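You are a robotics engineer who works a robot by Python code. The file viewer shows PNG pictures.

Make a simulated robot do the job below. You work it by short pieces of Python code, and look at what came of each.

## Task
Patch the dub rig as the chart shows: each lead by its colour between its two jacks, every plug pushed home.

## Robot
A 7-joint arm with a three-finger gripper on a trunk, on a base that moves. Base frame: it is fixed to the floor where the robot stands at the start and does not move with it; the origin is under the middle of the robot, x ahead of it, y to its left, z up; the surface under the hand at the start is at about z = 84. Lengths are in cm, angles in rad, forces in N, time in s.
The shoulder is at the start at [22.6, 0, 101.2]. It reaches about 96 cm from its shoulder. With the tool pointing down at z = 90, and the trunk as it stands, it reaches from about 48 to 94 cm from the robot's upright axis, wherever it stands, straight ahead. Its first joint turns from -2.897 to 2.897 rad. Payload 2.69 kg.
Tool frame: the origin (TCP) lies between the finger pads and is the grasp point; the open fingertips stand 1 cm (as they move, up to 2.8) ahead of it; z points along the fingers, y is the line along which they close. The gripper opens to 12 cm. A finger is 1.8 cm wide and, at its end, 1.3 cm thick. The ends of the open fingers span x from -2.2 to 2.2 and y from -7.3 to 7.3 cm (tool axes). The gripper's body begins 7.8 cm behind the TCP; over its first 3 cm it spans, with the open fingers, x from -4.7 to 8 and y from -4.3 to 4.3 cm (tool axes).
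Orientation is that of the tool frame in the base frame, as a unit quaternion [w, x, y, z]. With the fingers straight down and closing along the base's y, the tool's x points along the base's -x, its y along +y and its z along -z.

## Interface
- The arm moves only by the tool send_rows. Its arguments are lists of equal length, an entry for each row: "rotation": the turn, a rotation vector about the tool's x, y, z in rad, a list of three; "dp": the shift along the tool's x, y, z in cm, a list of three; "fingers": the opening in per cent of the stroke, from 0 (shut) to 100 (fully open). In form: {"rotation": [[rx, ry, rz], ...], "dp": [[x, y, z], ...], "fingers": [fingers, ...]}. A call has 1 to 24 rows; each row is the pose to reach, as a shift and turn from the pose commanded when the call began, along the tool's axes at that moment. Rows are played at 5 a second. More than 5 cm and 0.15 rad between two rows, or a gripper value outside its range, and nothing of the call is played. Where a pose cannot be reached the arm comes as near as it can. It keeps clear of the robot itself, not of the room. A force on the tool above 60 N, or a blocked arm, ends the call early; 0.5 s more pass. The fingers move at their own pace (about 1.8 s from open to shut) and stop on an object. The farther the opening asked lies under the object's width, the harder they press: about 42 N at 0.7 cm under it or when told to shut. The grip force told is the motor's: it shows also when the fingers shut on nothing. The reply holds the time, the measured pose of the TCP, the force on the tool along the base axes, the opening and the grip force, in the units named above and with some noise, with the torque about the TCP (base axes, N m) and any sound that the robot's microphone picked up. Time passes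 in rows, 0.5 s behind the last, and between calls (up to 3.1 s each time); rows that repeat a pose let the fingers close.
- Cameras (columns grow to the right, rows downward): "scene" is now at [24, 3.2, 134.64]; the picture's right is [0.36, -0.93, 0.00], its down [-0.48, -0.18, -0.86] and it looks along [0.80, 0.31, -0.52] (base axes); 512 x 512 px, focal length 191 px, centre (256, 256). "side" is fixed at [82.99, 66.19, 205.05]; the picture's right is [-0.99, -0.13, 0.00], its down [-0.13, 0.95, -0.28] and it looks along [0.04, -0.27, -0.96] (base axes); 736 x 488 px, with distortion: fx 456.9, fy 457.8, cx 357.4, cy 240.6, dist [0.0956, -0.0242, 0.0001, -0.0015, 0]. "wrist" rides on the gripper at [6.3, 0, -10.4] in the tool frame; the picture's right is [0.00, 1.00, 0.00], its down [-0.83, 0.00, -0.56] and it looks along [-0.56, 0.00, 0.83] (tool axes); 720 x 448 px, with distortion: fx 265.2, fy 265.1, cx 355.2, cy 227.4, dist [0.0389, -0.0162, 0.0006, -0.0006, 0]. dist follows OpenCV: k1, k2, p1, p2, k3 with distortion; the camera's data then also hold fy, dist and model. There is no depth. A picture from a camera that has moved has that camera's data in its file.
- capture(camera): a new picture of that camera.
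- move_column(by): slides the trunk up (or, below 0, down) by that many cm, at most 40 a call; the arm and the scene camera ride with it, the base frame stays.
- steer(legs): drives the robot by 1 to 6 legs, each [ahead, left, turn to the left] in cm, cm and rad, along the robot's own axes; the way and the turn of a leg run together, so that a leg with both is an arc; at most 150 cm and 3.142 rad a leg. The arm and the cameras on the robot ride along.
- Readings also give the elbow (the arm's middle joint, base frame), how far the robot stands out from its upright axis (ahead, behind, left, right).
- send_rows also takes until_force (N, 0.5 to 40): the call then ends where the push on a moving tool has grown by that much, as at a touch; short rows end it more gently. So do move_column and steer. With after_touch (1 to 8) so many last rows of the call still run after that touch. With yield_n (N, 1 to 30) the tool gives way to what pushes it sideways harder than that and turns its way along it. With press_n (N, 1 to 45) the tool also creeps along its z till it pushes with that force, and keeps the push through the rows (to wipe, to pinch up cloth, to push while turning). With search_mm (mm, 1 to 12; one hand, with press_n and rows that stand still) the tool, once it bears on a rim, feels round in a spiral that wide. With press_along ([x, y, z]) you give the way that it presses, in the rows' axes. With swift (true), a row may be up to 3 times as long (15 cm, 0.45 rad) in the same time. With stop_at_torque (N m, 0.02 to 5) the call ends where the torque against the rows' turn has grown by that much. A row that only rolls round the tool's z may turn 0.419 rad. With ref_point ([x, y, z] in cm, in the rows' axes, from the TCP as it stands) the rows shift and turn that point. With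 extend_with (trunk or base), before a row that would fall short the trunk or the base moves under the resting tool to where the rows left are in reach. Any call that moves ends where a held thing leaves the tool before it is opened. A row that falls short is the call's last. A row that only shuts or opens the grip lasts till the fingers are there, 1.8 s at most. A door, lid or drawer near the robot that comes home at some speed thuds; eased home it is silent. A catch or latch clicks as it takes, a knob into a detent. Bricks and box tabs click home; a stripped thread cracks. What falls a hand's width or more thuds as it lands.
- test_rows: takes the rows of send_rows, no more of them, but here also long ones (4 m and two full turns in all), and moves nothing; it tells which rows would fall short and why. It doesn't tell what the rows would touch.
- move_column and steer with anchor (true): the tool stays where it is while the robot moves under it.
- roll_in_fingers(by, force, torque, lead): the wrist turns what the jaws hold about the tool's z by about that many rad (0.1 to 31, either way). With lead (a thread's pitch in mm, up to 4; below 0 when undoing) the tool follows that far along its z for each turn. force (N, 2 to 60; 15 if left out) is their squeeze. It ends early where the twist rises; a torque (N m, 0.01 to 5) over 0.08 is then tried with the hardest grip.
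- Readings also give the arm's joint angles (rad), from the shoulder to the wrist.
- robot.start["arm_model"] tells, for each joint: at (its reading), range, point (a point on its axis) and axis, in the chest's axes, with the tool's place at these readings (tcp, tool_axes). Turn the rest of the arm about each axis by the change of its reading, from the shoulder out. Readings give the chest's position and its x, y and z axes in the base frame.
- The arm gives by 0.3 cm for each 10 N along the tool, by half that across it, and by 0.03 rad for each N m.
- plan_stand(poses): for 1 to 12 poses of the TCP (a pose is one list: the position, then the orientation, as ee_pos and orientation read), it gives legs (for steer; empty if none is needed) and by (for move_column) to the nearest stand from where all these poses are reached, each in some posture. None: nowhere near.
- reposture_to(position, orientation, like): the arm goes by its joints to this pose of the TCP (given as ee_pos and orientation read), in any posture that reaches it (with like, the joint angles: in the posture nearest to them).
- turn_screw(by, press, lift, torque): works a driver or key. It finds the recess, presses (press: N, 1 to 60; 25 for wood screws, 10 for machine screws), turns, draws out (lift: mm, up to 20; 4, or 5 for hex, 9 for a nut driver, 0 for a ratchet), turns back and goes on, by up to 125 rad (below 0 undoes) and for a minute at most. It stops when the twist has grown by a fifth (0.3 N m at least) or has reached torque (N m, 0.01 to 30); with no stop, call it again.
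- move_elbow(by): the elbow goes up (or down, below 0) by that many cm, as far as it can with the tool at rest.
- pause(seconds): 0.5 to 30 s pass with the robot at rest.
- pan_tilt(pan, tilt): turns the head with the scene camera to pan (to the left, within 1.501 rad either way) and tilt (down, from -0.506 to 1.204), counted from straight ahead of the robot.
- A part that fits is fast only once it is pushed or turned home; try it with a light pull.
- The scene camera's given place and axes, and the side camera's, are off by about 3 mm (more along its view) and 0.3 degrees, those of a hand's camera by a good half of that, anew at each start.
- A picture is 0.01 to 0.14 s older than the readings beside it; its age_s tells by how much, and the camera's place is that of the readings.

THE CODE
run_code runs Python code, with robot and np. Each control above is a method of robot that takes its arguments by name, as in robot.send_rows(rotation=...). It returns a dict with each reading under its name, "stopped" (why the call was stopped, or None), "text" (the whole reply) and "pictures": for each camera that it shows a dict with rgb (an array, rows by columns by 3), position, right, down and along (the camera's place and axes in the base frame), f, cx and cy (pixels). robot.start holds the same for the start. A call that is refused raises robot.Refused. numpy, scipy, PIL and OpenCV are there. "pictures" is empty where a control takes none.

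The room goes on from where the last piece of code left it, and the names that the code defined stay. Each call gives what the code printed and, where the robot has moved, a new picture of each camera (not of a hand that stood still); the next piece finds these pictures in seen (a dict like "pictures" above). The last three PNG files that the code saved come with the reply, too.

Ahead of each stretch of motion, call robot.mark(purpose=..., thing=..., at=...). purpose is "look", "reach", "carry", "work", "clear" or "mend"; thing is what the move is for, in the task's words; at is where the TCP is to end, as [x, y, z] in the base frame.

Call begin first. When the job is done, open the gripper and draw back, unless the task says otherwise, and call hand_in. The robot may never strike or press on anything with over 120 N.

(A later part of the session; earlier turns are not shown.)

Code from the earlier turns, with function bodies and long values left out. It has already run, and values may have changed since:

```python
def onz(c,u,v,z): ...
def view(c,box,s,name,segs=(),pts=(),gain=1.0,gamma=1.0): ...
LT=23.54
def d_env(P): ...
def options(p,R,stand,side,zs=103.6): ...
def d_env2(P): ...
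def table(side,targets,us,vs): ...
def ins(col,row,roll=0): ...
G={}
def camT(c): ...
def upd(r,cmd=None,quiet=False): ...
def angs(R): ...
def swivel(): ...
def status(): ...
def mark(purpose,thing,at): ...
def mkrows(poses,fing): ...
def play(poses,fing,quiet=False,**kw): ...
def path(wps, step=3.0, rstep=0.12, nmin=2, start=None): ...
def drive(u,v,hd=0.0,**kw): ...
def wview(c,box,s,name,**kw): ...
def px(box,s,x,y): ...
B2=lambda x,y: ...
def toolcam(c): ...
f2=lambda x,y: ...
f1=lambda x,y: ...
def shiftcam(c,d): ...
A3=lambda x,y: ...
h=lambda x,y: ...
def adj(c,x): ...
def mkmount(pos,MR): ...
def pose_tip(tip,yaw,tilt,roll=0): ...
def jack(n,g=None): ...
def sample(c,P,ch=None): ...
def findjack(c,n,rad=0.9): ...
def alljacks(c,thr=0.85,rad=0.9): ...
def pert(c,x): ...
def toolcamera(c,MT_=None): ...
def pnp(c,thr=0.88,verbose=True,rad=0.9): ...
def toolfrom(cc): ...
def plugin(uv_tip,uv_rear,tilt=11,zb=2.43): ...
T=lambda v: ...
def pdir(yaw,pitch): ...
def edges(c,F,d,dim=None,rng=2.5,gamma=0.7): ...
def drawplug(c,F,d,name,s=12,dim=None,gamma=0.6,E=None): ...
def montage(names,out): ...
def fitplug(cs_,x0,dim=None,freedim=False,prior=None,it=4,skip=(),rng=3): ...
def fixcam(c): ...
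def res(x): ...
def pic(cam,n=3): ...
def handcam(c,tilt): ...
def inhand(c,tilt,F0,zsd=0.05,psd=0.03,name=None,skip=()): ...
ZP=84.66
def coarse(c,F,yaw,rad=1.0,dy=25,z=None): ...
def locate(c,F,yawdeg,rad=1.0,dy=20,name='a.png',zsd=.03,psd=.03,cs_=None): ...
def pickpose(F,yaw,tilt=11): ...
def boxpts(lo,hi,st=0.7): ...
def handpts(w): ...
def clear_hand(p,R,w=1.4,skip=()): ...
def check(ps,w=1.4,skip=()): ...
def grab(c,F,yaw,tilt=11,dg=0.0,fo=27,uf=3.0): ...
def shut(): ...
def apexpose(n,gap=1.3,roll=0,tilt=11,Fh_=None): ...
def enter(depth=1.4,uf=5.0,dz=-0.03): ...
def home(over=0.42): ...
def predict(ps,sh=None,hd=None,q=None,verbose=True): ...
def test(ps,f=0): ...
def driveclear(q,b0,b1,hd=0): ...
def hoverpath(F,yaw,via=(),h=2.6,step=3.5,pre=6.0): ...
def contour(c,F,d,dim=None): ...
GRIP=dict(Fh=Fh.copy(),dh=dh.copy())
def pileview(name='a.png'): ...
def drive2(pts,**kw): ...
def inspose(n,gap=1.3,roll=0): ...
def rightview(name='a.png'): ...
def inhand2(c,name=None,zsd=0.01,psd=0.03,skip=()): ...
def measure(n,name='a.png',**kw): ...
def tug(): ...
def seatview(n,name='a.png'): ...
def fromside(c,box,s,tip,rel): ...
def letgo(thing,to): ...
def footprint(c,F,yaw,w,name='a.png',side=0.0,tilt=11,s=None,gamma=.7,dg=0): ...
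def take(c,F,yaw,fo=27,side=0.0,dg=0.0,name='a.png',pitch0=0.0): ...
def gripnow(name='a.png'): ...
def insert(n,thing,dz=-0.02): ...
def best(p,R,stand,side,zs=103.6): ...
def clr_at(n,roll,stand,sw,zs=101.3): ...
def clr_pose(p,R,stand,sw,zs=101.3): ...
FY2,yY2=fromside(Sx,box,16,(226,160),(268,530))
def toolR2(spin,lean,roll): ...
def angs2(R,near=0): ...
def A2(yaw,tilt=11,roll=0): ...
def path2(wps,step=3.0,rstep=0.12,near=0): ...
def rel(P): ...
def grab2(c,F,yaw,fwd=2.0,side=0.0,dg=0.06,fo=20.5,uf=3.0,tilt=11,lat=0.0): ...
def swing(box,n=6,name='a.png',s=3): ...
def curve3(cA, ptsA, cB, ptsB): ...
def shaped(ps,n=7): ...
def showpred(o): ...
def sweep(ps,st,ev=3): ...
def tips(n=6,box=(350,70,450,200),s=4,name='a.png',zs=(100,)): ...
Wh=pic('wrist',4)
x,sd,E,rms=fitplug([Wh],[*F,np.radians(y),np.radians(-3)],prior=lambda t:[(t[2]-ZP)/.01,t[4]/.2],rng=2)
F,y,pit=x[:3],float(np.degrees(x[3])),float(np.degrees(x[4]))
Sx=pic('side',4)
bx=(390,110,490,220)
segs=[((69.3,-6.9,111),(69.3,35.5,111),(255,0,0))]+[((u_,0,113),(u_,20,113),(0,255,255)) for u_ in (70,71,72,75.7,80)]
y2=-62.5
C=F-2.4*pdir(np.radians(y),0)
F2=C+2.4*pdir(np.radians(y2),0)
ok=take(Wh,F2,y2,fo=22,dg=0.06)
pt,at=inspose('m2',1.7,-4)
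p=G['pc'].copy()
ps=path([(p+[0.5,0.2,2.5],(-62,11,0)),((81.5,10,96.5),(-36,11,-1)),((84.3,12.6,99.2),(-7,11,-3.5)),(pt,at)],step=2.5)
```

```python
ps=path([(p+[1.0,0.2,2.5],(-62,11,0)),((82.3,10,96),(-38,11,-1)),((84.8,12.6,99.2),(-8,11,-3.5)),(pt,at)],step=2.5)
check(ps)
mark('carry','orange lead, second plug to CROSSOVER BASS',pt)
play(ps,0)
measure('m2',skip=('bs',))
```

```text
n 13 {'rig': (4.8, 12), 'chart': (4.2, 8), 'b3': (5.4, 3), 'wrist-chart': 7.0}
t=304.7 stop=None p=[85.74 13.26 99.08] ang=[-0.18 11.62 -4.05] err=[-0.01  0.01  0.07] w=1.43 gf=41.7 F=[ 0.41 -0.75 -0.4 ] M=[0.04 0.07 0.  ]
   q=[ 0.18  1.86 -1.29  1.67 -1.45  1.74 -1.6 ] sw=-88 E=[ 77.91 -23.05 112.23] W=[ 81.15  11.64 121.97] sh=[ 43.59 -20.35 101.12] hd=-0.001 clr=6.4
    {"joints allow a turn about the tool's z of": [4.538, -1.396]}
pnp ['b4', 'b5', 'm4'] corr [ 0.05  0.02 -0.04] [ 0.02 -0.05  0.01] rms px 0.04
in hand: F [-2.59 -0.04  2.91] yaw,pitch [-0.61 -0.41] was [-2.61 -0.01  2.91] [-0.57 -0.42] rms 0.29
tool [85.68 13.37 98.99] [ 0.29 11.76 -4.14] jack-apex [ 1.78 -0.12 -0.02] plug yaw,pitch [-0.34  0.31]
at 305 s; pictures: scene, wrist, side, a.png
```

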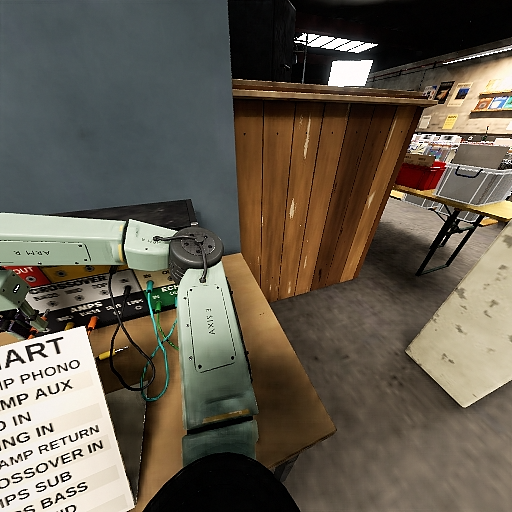

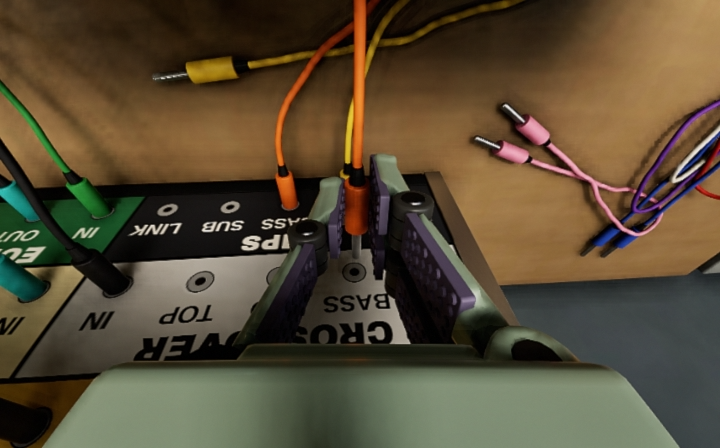

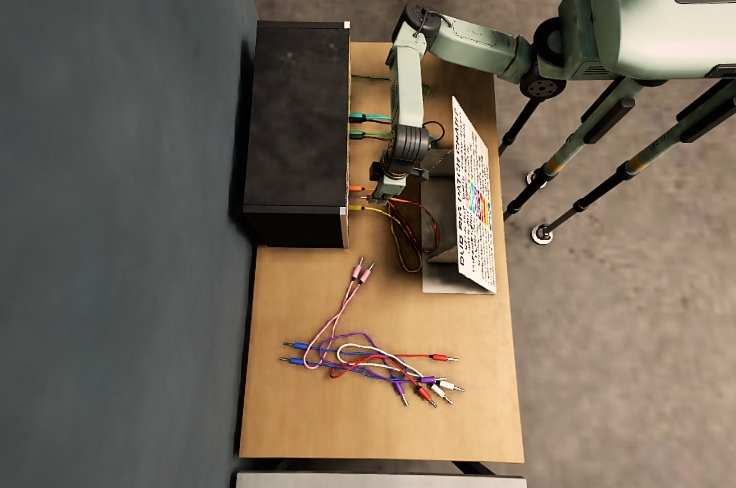

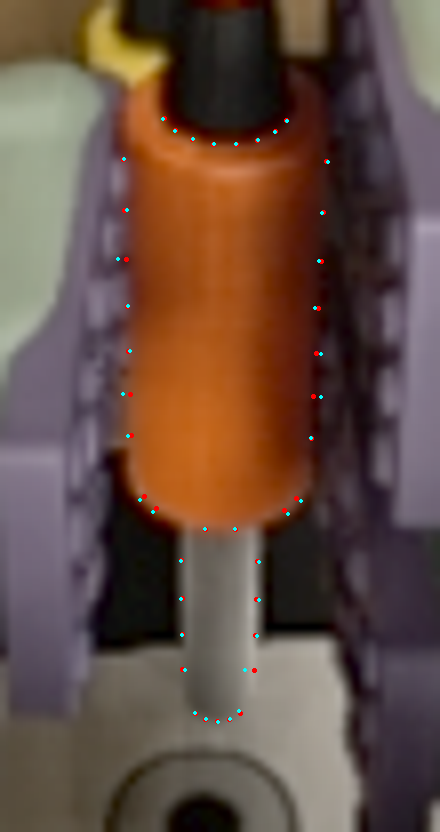

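```python
insert('m2','orange lead, second plug into CROSSOVER BASS')
status()
Sx=pic('side',3);view(Sx,(345,130,465,310),5,'b.png',gamma=.6)
```

```text
enter: stopped None depth 1.06 F [-2.35 -2.84 -0.1 ] M [-0.04  0.07 -0.12] None
home: stopped None short 0.01 F [-10.42  -4.6    0.3 ] M [-0.08  0.26 -0.12] heard snap
tug: F [ 2.43 -0.69  1.2 ] moved -0.02 None
barrel front - jack [0.04 0.07 0.04]
t=309.9 stop=None p=[90.49 13.19 99.17] ang=[-0.29 11.62 -4.07] err=[0.07 0.05 0.2 ] w=1.43 gf=41.8 F=[ 2.43 -0.69  1.2 ] M=[0.01 0.01 0.01]
   q=[ 0.15  1.85 -1.32  1.52 -1.49  1.73 -1.73] sw=-89 E=[ 78.07 -22.33 111.96] W=[ 85.91  11.53 122.  ] sh=[ 43.61 -20.37 101.12] hd=-0.001 clr=5.9
    {"joints allow a turn about the tool's z of": [4.712, -1.222]}
at 310 s; pictures: scene, wrist, side, a.png, b.png
```

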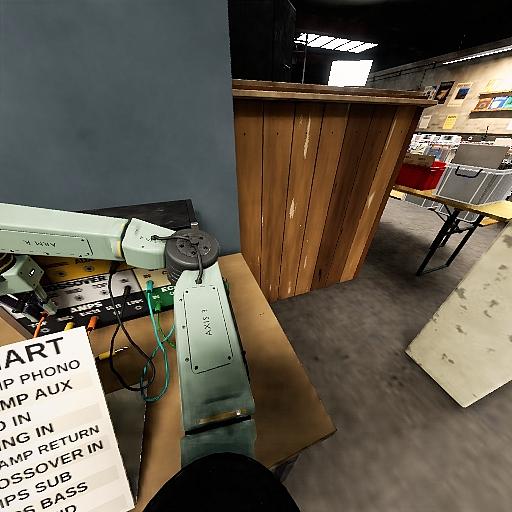

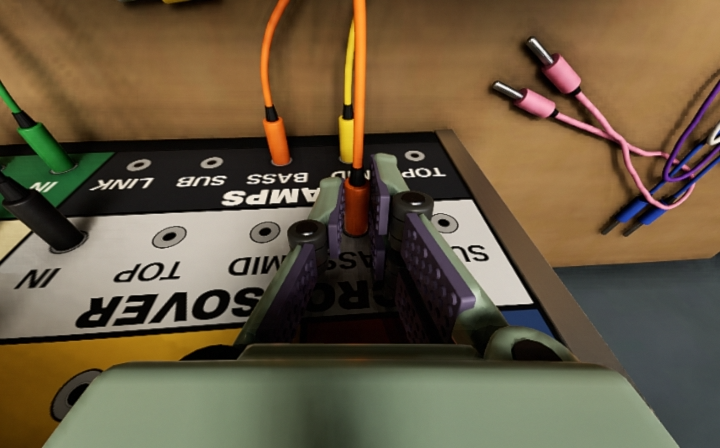

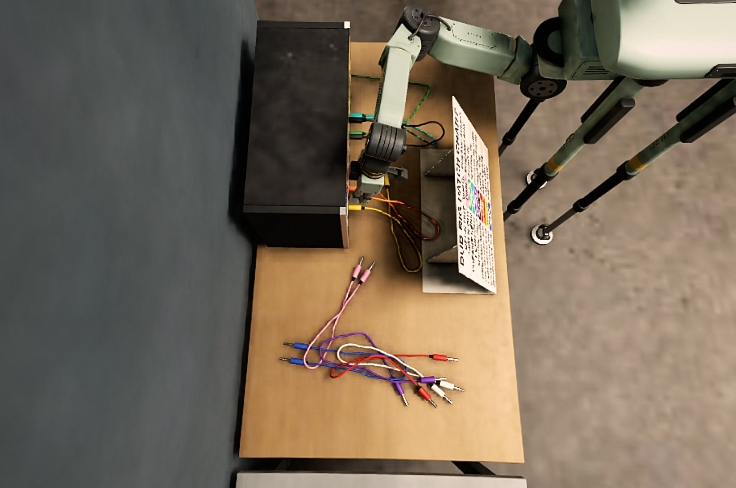

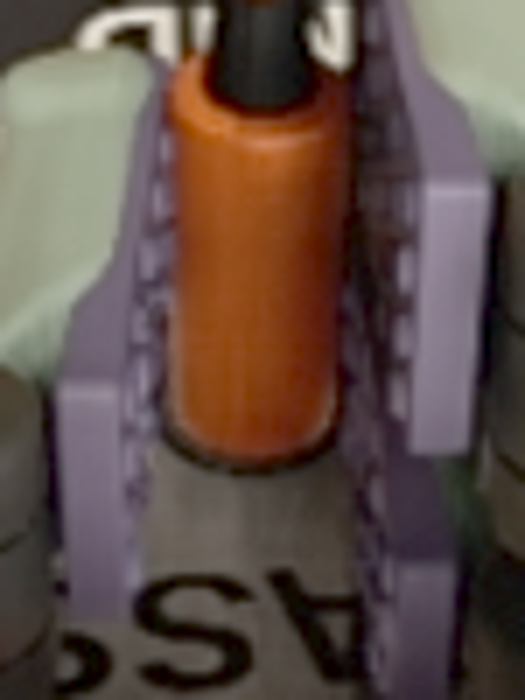

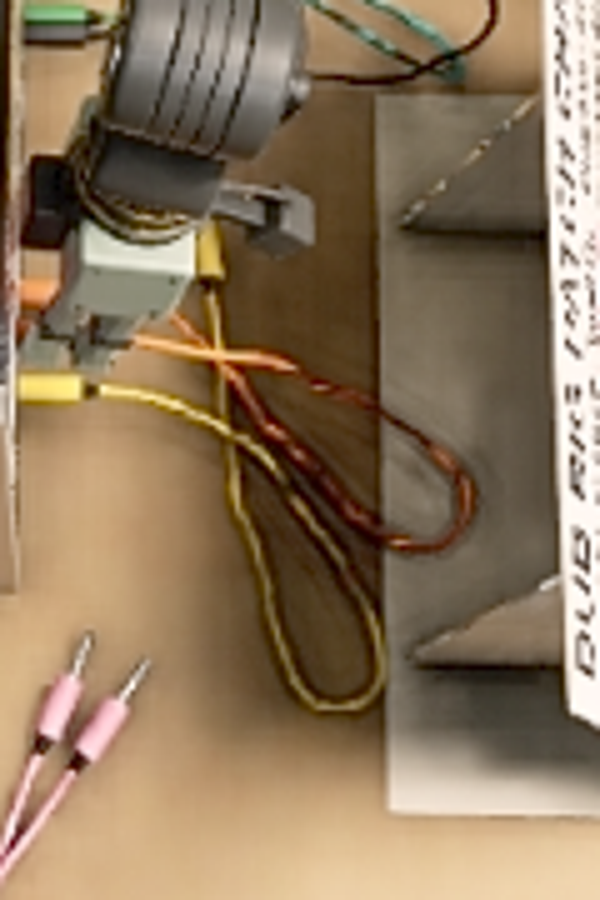

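```python
letgo('orange lead, second plug',G['pc']+[-2,0,4])
p=G['pc'].copy()
ps,pg=hoverpath(FY2,yY2,via=[(p+[-1,-.2,2],(0,11,-4)),((86,9.5,103),(-28,11,-2)),((84,5.3,100),(-68,11,0))],h=2.8,pre=4.5,step=2.8)
check(ps[2:],3.0);o=predict(ps)
mark('reach','yellow lead, second plug',pg)
play(ps,[27]*5+[22]*(len(ps)-5))
Wh=pic('wrist',4)
F,y=locate(Wh,FY2,yY2,rad=.8,psd=.1,zsd=.005)
footprint(Wh,F,y,2.6,'b.png',gamma=.55)
```

```text
n 15 {'rig': (2.7, 0), 'b3': (3.1, 13), 'm2': (2.5, 0), 'wrist-chart': 13.6}
pred q_end [ 0.29  1.98 -1.59  1.79 -1.21  1.66 -0.2 ] sw [-89, -87, -84, -81, -78, -75, -72, -71, -71] -71 min clr 4.9 min lim 0.11
t=314.5 stop=None p=[83.32  4.73 89.89] ang=[-84.16  11.2   -0.15] err=[ 0.05  0.04 -0.04] w=2.61 gf=0.0 F=[ 0.39  0.76 -0.8 ] M=[-0.01  0.01 -0.01]
   q=[ 0.28  1.88 -1.51  1.79 -1.29  1.75 -0.16] sw=-78 E=[ 77.43 -26.59 112.34] W=[ 82.89   9.16 112.89] sh=[ 43.6  -20.36 101.16] hd=-0.001 clr=4.8
    {"joints allow a turn about the tool's z of": [3.142, -2.793]}
plug F [83.48  1.81 84.66] yaw,pitch [-83.49  -1.58] rms 0.37
at 315 s; pictures: scene, wrist, side, a.png, b.png
```

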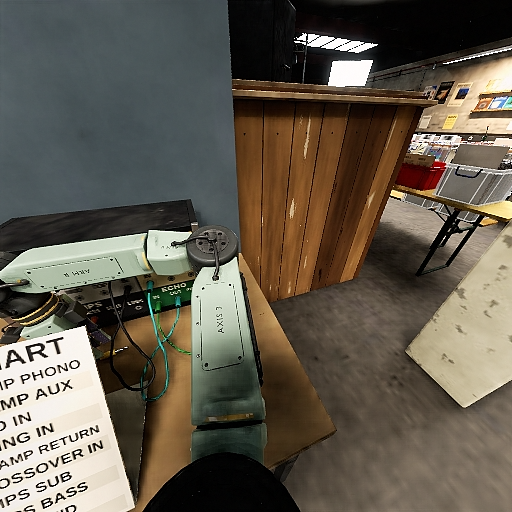

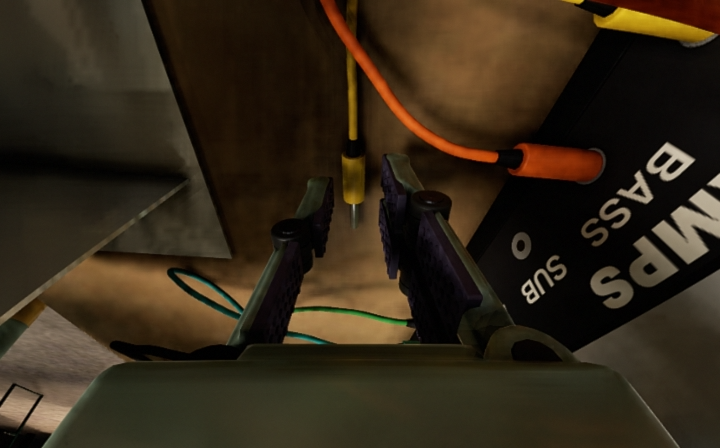

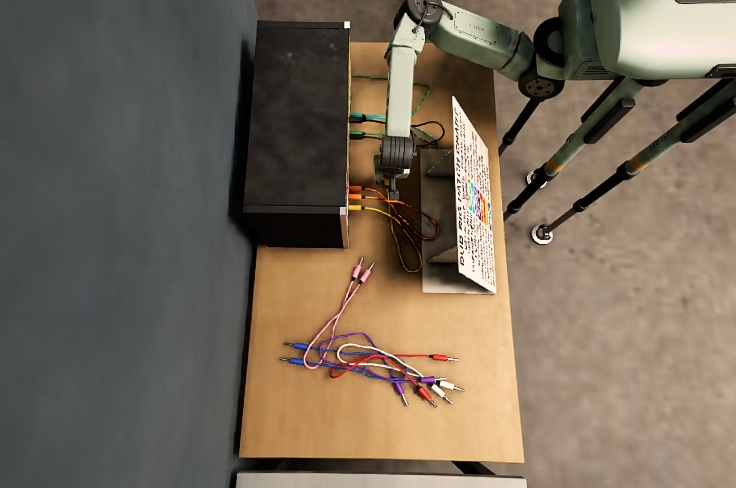

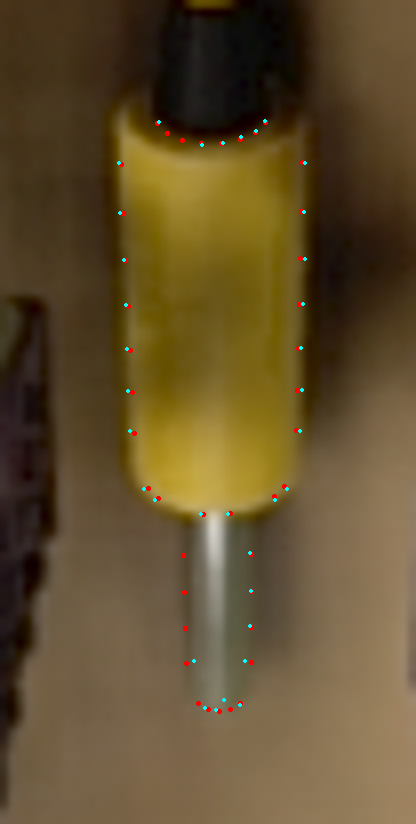

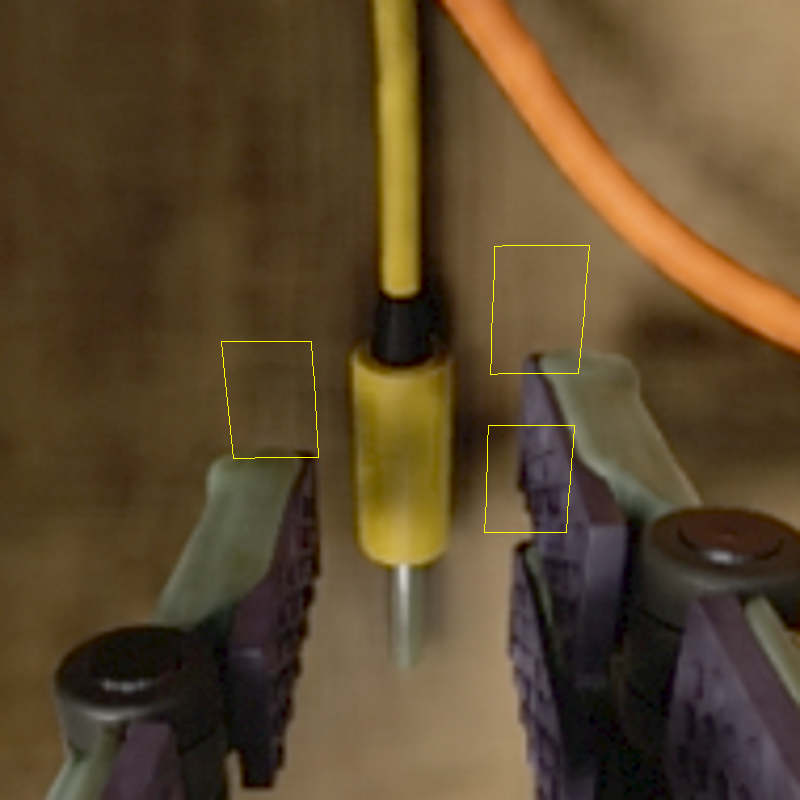

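```python
ok=take(Wh,F,y,fo=22,dg=0.06)
print(ok,GRIP)
pt,at=inspose('m3',1.7,-4)
p=G['pc'].copy()
ps=path([(p+[-0.2,-0.3,3],(-82,11,0)),((83.0,4.6,95.5),(-50,11,-1)),((84.6,6.8,99.0),(-10,11,-3.5)),(pt,at)],step=2.5)
check(ps);predict(ps);print(pt,at)
```

```text
delta [-0.22  0.19 -2.64]
touch [82.97  4.97 87.3 ] [ 0.2  -0.02  1.2 ]
t=318.7 stop=None p=[82.97  4.97 87.28] ang=[-84.03  11.     0.17] err=[0.   0.   0.11] w=1.43 gf=41.7 F=[0.16 0.48 1.8 ] M=[-0.   -0.03  0.  ]
   q=[ 0.28  1.85 -1.55  1.81 -1.32  1.71 -0.15] sw=-78 E=[ 77.83 -26.5  111.05] W=[ 82.81   9.32 110.27] sh=[ 43.58 -20.36 101.17] hd=-0.001 clr=4.9
    {"joints allow a turn about the tool's z of": [3.142, -2.793]}
in hand: F [-2.7   0.06  2.93] yaw,pitch [-2.71  0.17] dz 0.0 rms 0.28
True {'Fh': array([-2.7 ,  0.06,  2.93]), 'dh': array([-0.98, -0.05,  0.19])}
n 15 {'rig': (4.8, 14), 'chart': (4.4, 10), 'b3': (3.5, 0), 'm2': (3.0, 14), 'wrist-chart': 12.9}
pred q_end [ 0.33  1.83 -1.23  1.79 -1.42  1.76 -1.63] sw [-78, -78, -78, -80, -83, -86, -89, -90] -90 min clr 5.2 min lim 0.21
[85.68  7.7  99.05] (0, 10.827004707689639, -4)
at 319 s; pictures: scene, wrist, side, a.png
```

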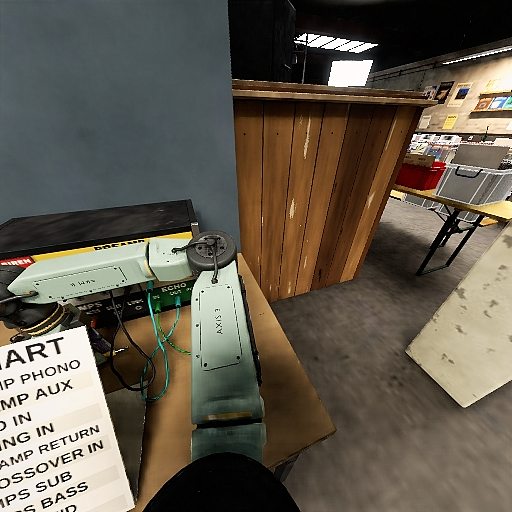

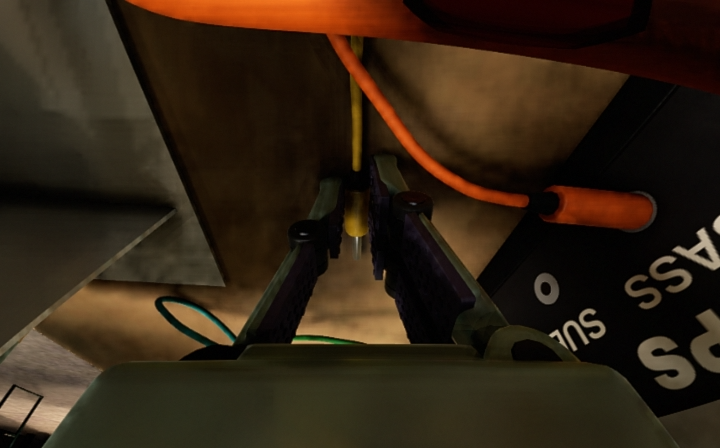

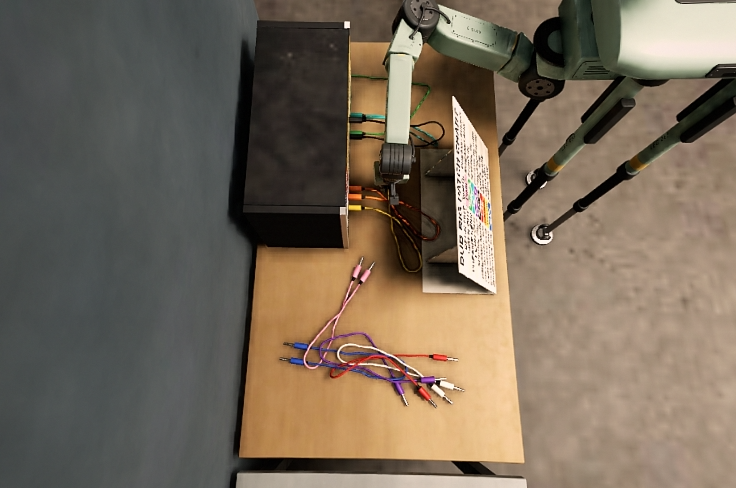

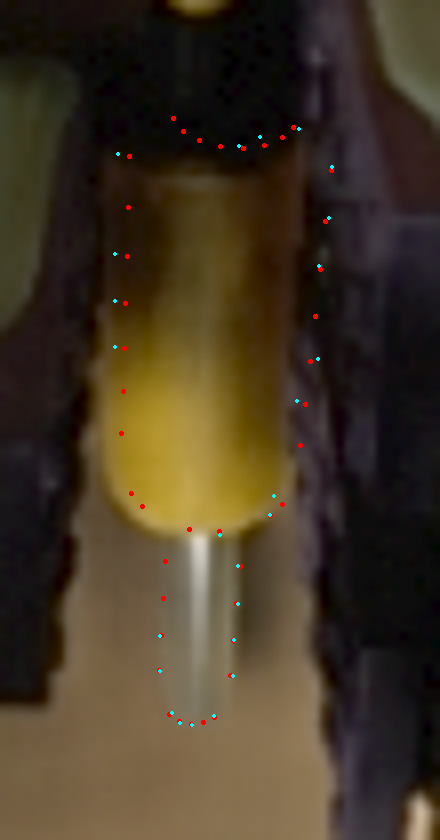

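```python
GRIP.update(Fh=np.array([-2.7,-0.03,2.93]),dh=np.array([-np.cos(np.radians(11.2)),0,np.sin(np.radians(11.2))]))
pt,at=inspose('m3',1.7,-4)
ps=path([(p+[-0.2,-0.4,3.5],(-83,11,0)),((83.0,4.6,95.5),(-55,11,-1)),((84.6,6.8,99.0),(-10,11,-3.5)),(pt,at)],step=2.5)
mark('carry','yellow lead, second plug to CROSSOVER MID',pt)
play(ps,0)
measure('m3',skip=('bs',))
```

```text
t=322.3 stop=None p=[85.6   7.59 98.79] ang=[ 0.17 11.53 -4.14] err=[-0.07 -0.06 -0.23] w=1.43 gf=41.5 F=[ 1.59 -0.19 -0.7 ] M=[ 0.06 -0.01  0.01]
   q=[ 0.34  1.84 -1.24  1.8  -1.43  1.74 -1.62] sw=-89 E=[ 77.13 -28.7  111.85] W=[ 81.07   5.83 121.88] sh=[ 43.59 -20.37 101.16] hd=-0.001 clr=7.5
    {"joints allow a turn about the tool's z of": [4.712, -1.396]}
pnp ['b1', 'b4', 'b5', 'm1', 'm7'] corr [-0.02  0.03  0.04] [-0.   -0.18 -0.1 ] rms px 0.06
in hand: F [-2.71 -0.04  2.93] yaw,pitch [-0.56 -0.95] was [-2.7  -0.03  2.93] [ 0.  -0.2] rms 0.29
tool [85.6   7.71 98.86] [ 0.55 11.76 -4.3 ] jack-apex [ 1.74 -0.1   0.14] plug yaw,pitch [ 0.   -0.23]
at 322 s; pictures: scene, wrist, side, a.png
```

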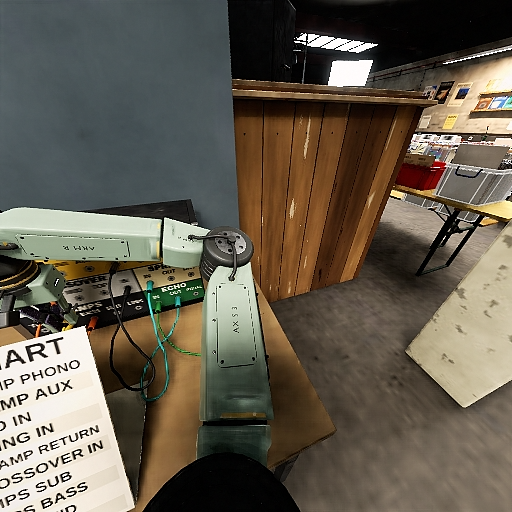

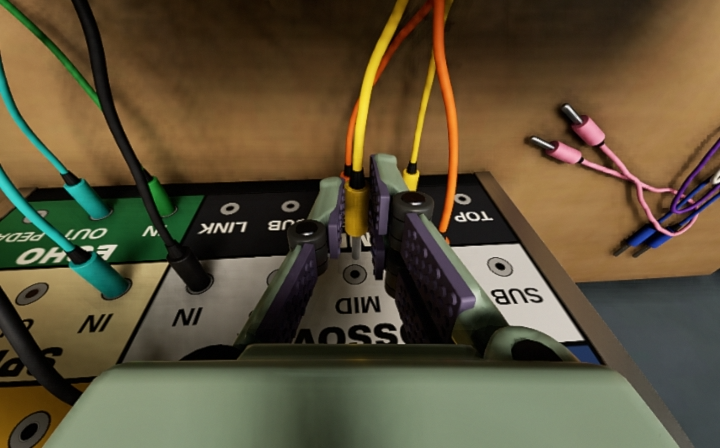

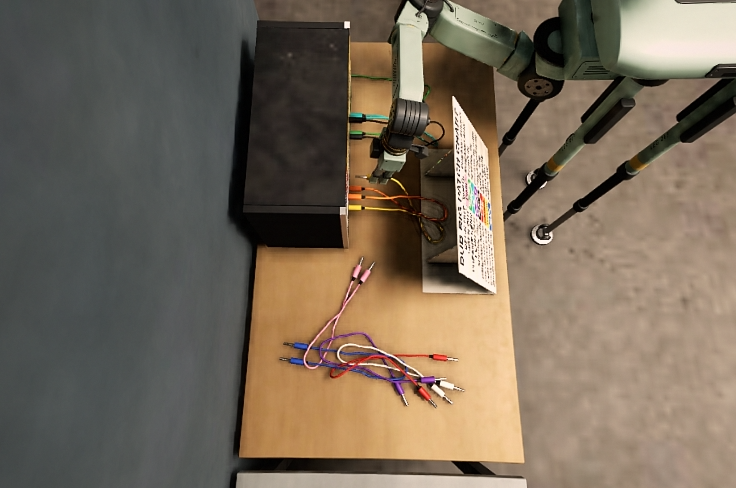

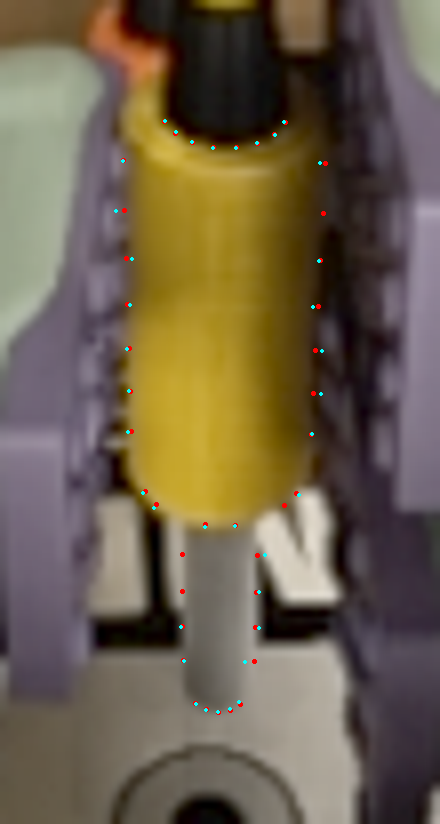

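```python
insert('m3','yellow lead, second plug into CROSSOVER MID')
status()
Sx=pic('side',4);view(Sx,(265,240,485,425),5.5,'b.png',gamma=.85)
```

```text
enter: stopped None depth 1.11 F [-2.55 -0.3  -0.1 ] M [-0.02  0.03 -0.06] None
home: stopped None short -0.06 F [-13.24  -2.04  -0.9 ] M [-0.04  0.26 -0.05] heard snap
tug: F [2.39 0.62 0.9 ] moved -0.03 None
barrel front - jack [-0.01  0.01  0.06]
t=327.2 stop=None p=[90.37  7.47 99.2 ] ang=[ 0.06 11.64 -4.14] err=[ 0.22 -0.07  0.06] w=1.43 gf=41.2 F=[2.39 0.62 0.9 ] M=[ 0.   -0.05  0.02]
   q=[ 0.31  1.84 -1.27  1.66 -1.46  1.73 -1.75] sw=-90 E=[ 77.37 -27.88 111.77] W=[ 85.83   5.72 122.16] sh=[ 43.57 -20.41 101.26] hd=-0.001 clr=6.0
    {"joints allow a turn about the tool's z of": [4.712, -1.222]}
at 327 s; pictures: scene, wrist, side, a.png, b.png
```

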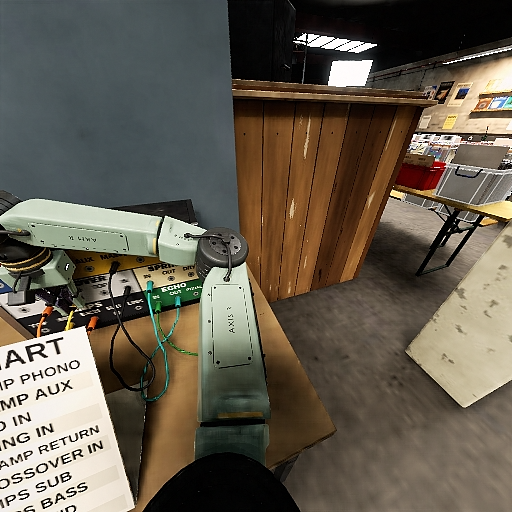

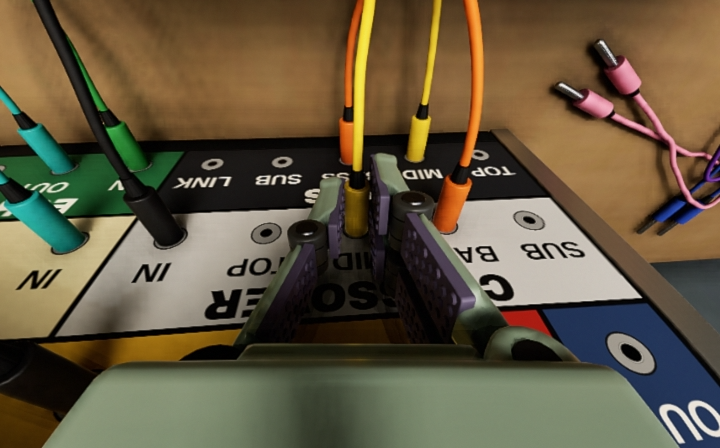

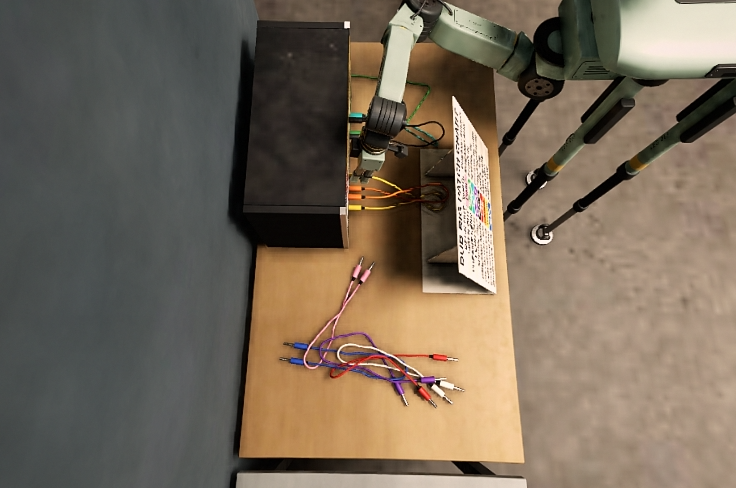

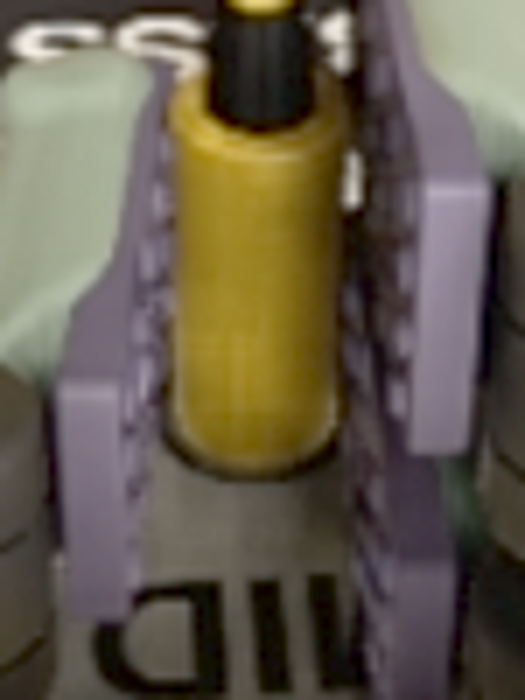

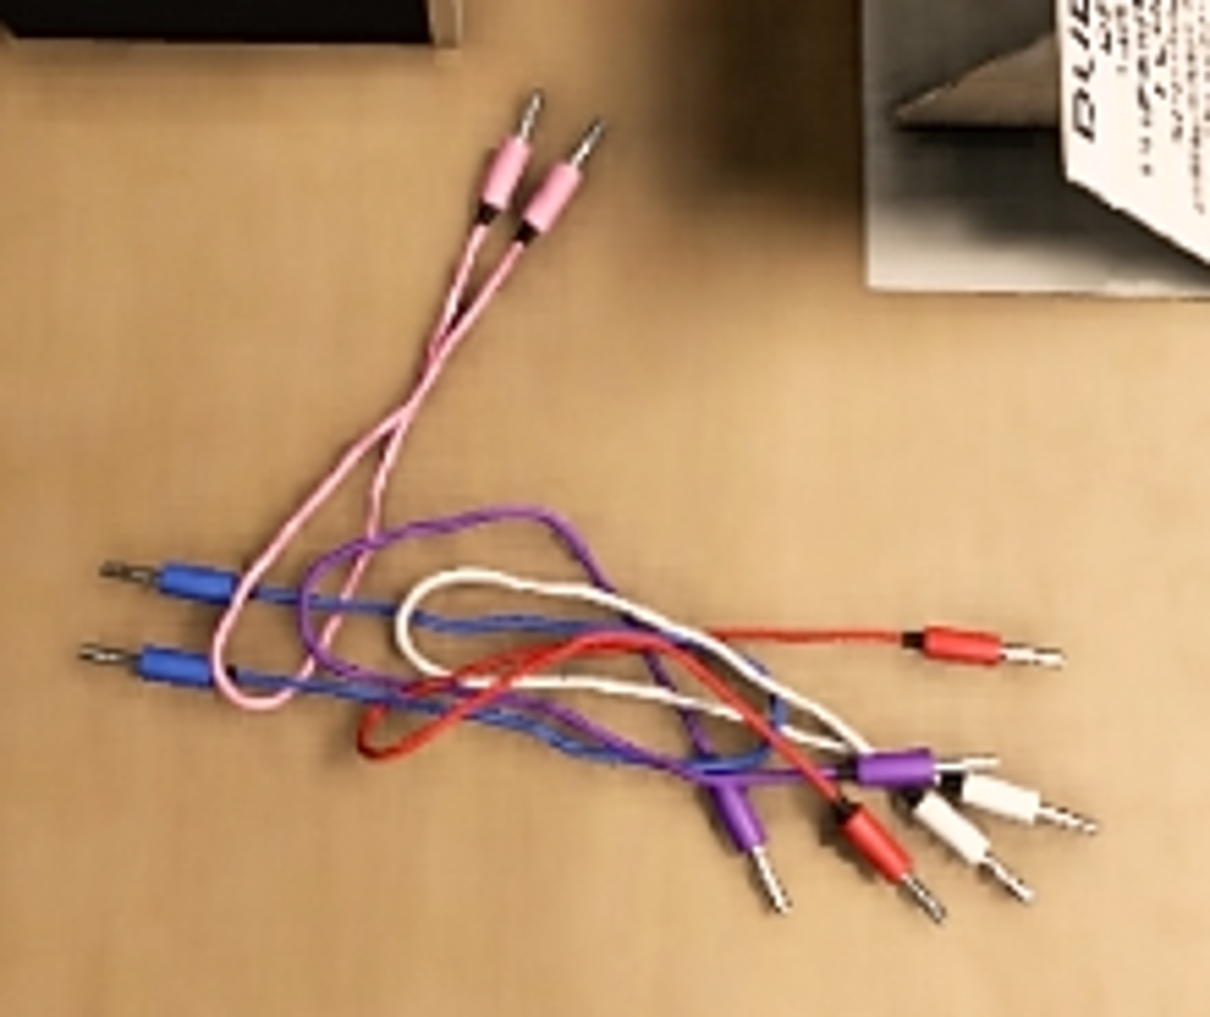

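```python
for uv in [(530,368),(540,445),(595,375),(603,445)]: print('foot at base (6.1,67.1)',onz(Sx,*uv,2))
for uv in [(541,234),(534,180)]: print('foot at base (21,-20.4)',onz(Sx,*uv,2))
view(Sx,(480,0,736,300),3.5,'a.png',gamma=.8)
view(Sx,(230,420,600,488),3.5,'b.png',gamma=.6)
for stand in [(24,46,0),(26,46,0),(28,44,0),(28,48,0),(30,46,0)]:
    print(stand)
    for n,roll in [('b4',0),('m4',5),('t4',12),('t3',0),('t2',8),('t1',0),('b1',8),('m1',8)]:
        print('   ',n,roll,[clr_at(n,roll,stand,sw) for sw in (70,85,100)])
```

```text
foot at base (6.1,67.1) [17.57 52.02  2.  ]
foot at base (6.1,67.1) [16.76 81.13  2.  ]
foot at base (6.1,67.1) [-8.58 53.9   2.  ]
foot at base (6.1,67.1) [-7.73 80.12  2.  ]
foot at base (21,-20.4) [ 7.08 -7.01  2.  ]
foot at base (21,-20.4) [  7.94 -33.68   2.  ]
(24, 46, 0)
    b4 0 [(-1.3, 2.7, 0.21), (-0.5, 2.7, 0.34), (-0.5, 2.7, 0.17)]
    m4 5 [(0.3, 5.9, 0.11), (-0.2, 5.5, 0.27), (-0.5, 5.2, 0.16)]
    t4 12 [(2.6, 7.8, 0.01), (0.8, 6.3, 0.17), (-0.3, 5.5, 0.18)]
    t3 0 [(2.8, 8.0, 0.0), (1.0, 6.4, 0.13), (-0.2, 5.6, -0.03)]
    t2 8 [(8.7, 12.0, -0.01), (7.3, 10.6, 0.16), (5.7, 9.5, 0.1)]
    t1 0 [(9.8, 12.8, -0.02), (8.4, 11.4, 0.15), (6.8, 10.3, -0.03)]
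    b1 8 [(10.7, 2.7, 0.16), (10.0, 2.7, 0.37), (9.0, 2.7, 0.29)]
    m1 8 [(11.1, 6.6, 0.07), (10.1, 6.6, 0.27), (8.8, 6.3, 0.2)]
(26, 46, 0)
    b4 0 [(-0.5, 2.7, 0.2), (0.1, 2.7, 0.33), (0.1, 2.7, 0.16)]
    m4 5 [(0.7, 6.7, 0.1), (0.4, 5.5, 0.27), (0.1, 4.1, 0.14)]
    t4 12 [(2.7, 9.3, 0.0), (1.3, 8.1, 0.17), (0.4, 6.9, 0.17)]
    t3 0 [(2.9, 9.4, -0.0), (1.4, 8.2, 0.12), (0.5, 7.2, -0.04)]
    t2 8 [(8.4, 13.0, -0.02), (7.1, 11.5, 0.16), (5.7, 9.6, 0.09)]
    t1 0 [(9.4, 13.5, -0.02), (8.1, 12.3, 0.14), (6.6, 10.6, -0.05)]
    b1 8 [(9.9, 2.7, 0.16), (9.3, 2.7, 0.37), (8.4, 2.7, 0.28)]
    m1 8 [(10.3, 6.6, 0.07), (9.4, 6.6, 0.27), (8.3, 6.2, 0.19)]
(28, 44, 0)
    b4 0 [(-0.7, 2.7, 0.19), (-0.2, 2.7, 0.32), (-0.4, 2.4, 0.14)]
    m4 5 [(0.4, 6.7, 0.09), (0.2, 4.3, 0.27), (-0.2, 2.7, 0.13)]
    t4 12 [(2.1, 10.9, -0.0), (1.0, 8.6, 0.17), (0.1, 5.7, 0.15)]
    t3 0 [(2.2, 11.1, -0.01), (1.1, 9.0, 0.12), (0.2, 6.0, -0.06)]
    t2 8 [(7.0, 13.0, -0.02), (5.8, 11.3, 0.17), (4.4, 9.2, 0.08)]
    t1 0 [(7.6, 13.4, -0.02), (6.5, 12.1, 0.14), (5.1, 10.3, -0.06)]
    b1 8 [(7.8, 2.7, 0.15), (7.2, 2.7, 0.37), (6.4, 2.7, 0.27)]
    m1 8 [(8.0, 6.6, 0.07), (7.4, 6.6, 0.27), (6.4, 6.1, 0.18)]
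(28, 48, 0)
    b4 0 [(0.7, 2.7, 0.2), (1.5, 2.7, 0.32), (1.5, 2.7, 0.15)]
    m4 5 [(1.6, 6.7, 0.1), (1.7, 4.6, 0.27), (1.6, 3.3, 0.14)]
    t4 12 [(3.4, 10.5, 0.01), (2.3, 8.7, 0.17), (1.7, 6.2, 0.16)]
    t3 0 [(3.6, 10.6, -0.0), (2.4, 9.1, 0.11), (1.8, 6.5, -0.05)]
    t2 8 [(9.0, 12.8, -0.02), (7.9, 11.2, 0.16), (6.7, 9.2, 0.08)]
    t1 0 [(9.9, 13.3, -0.02), (8.8, 12.0, 0.13), (7.5, 10.2, -0.06)]
    b1 8 [(10.4, 2.7, 0.15), (9.9, 2.7, 0.37), (9.3, 2.7, 0.27)]
    m1 8 [(10.7, 6.6, 0.07), (10.0, 6.5, 0.27), (9.1, 6.0, 0.17)]
(30, 46, 0)
    b4 0 [(0.6, 2.7, 0.19), (1.2, 1.9, 0.31), (1.2, 1.4, 0.13)]
    m4 5 [(1.4, 6.2, 0.09), (1.5, 3.5, 0.27), (1.2, 1.8, 0.12)]
    t4 12 [(2.8, 11.0, -0.0), (2.1, 7.9, 0.17), (1.4, 4.9, 0.14)]
    t3 0 [(3.0, 11.4, -0.01), (2.2, 8.3, 0.1), (1.5, 5.3, -0.07)]
    t2 8 [(7.5, 12.7, -0.02), (6.5, 11.0, 0.17), (5.4, 8.8, 0.07)]
    t1 0 [(8.0, 13.3, -0.02), (7.1, 11.8, 0.12), (6.0, 9.9, -0.07)]
    b1 8 [(8.1, 2.7, 0.15), (7.8, 2.7, 0.37), (7.3, 2.7, 0.26)]
    m1 8 [(8.3, 6.6, 0.07), (7.9, 6.4, 0.27), (7.2, 5.9, 0.17)]
at 327 s; pictures: a.png, b.png
```

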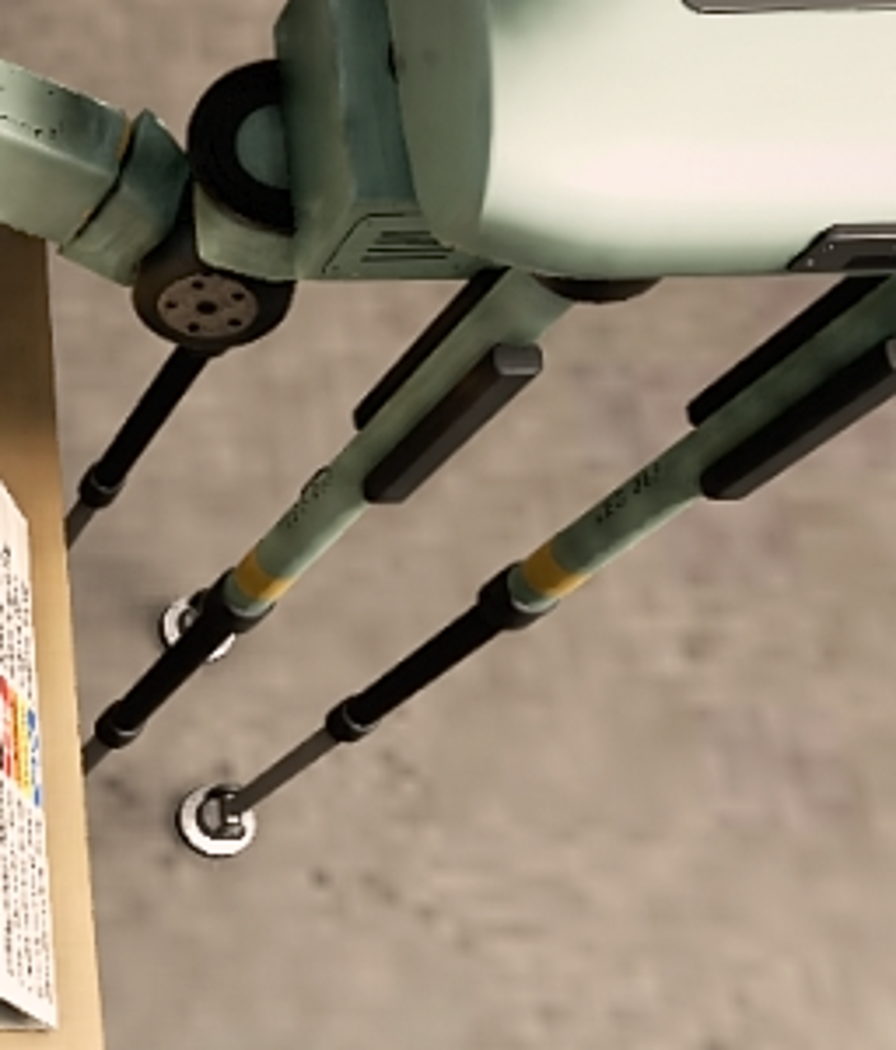

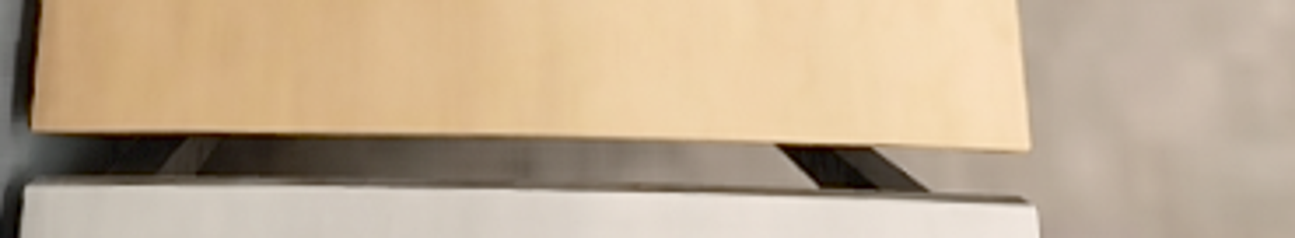

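```python
bx=(400,340,470,415);view(Sx,bx,12,'a.png',gamma=.85)
letgo('yellow lead, second plug',(82,-31,120))
p=G['pc'].copy()
ps=path2([(p+[-1,-.2,2],(0,11,-4)),((86,6,107),(-8,15,-4)),((84,-1,115),(-35,24,-4)),((82.5,-14,119.5),(-70,30,0)),((82,-29,120.5),(-105,32,4))],step=4.0,rstep=.13)
check(ps[2:],3.2)
play(ps,27)
driveclear(G['q'],G['base'],(7,71))
mark('reach','red lead, first plug',(73,61,87.1))
drive(7,71,0)
W0=pic('wrist',4);view(W0,(200,40,480,230),4.6,'c.png',gamma=.85)
```

```text
n 16 {'rig': (4.2, 0), 't5': (5.8, 1), 'wrist-chart': 21.3}
t=332.0 stop=None p=[ 82.12 -29.22 120.38] ang=[-105.01   -5.04  -31.79] err=[ 0.12 -0.22 -0.12] w=3.18 gf=0.1 F=[ 0.94  0.29 -0.9 ] M=[ 0.02 -0.   -0.01]
   q=[ 1.33  1.97 -0.66  1.9  -1.27  1.86 -0.53] sw=-101 E=[ 53.11 -51.08 117.88] W=[ 69.67 -28.04 140.32] sh=[ 43.55 -20.38 101.31] hd=-0.001 clr=12.7
    {"joints allow a turn about the tool's z of": [0.349, -2.443]}
drive clearance arm/hand [12.63  5.77]
t=339.5 stop=None p=[ 68.17  63.45 120.46] ang=[-105.28   -4.79  -31.95] err=[0. 0. 0.] w=3.18 gf=0.1 F=[ 0.19 -0.12  0.3 ] M=[0.01 0.02 0.  ]
   q=[ 1.33  1.97 -0.66  1.9  -1.27  1.87 -0.53] sw=-101 E=[ 38.72  41.65 117.99] W=[ 55.54  64.57 140.35] sh=[ 29.57  72.44 101.35] hd=-0.014 clr=21.2
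at 339 s; pictures: scene, wrist, side, a.png, c.png
```

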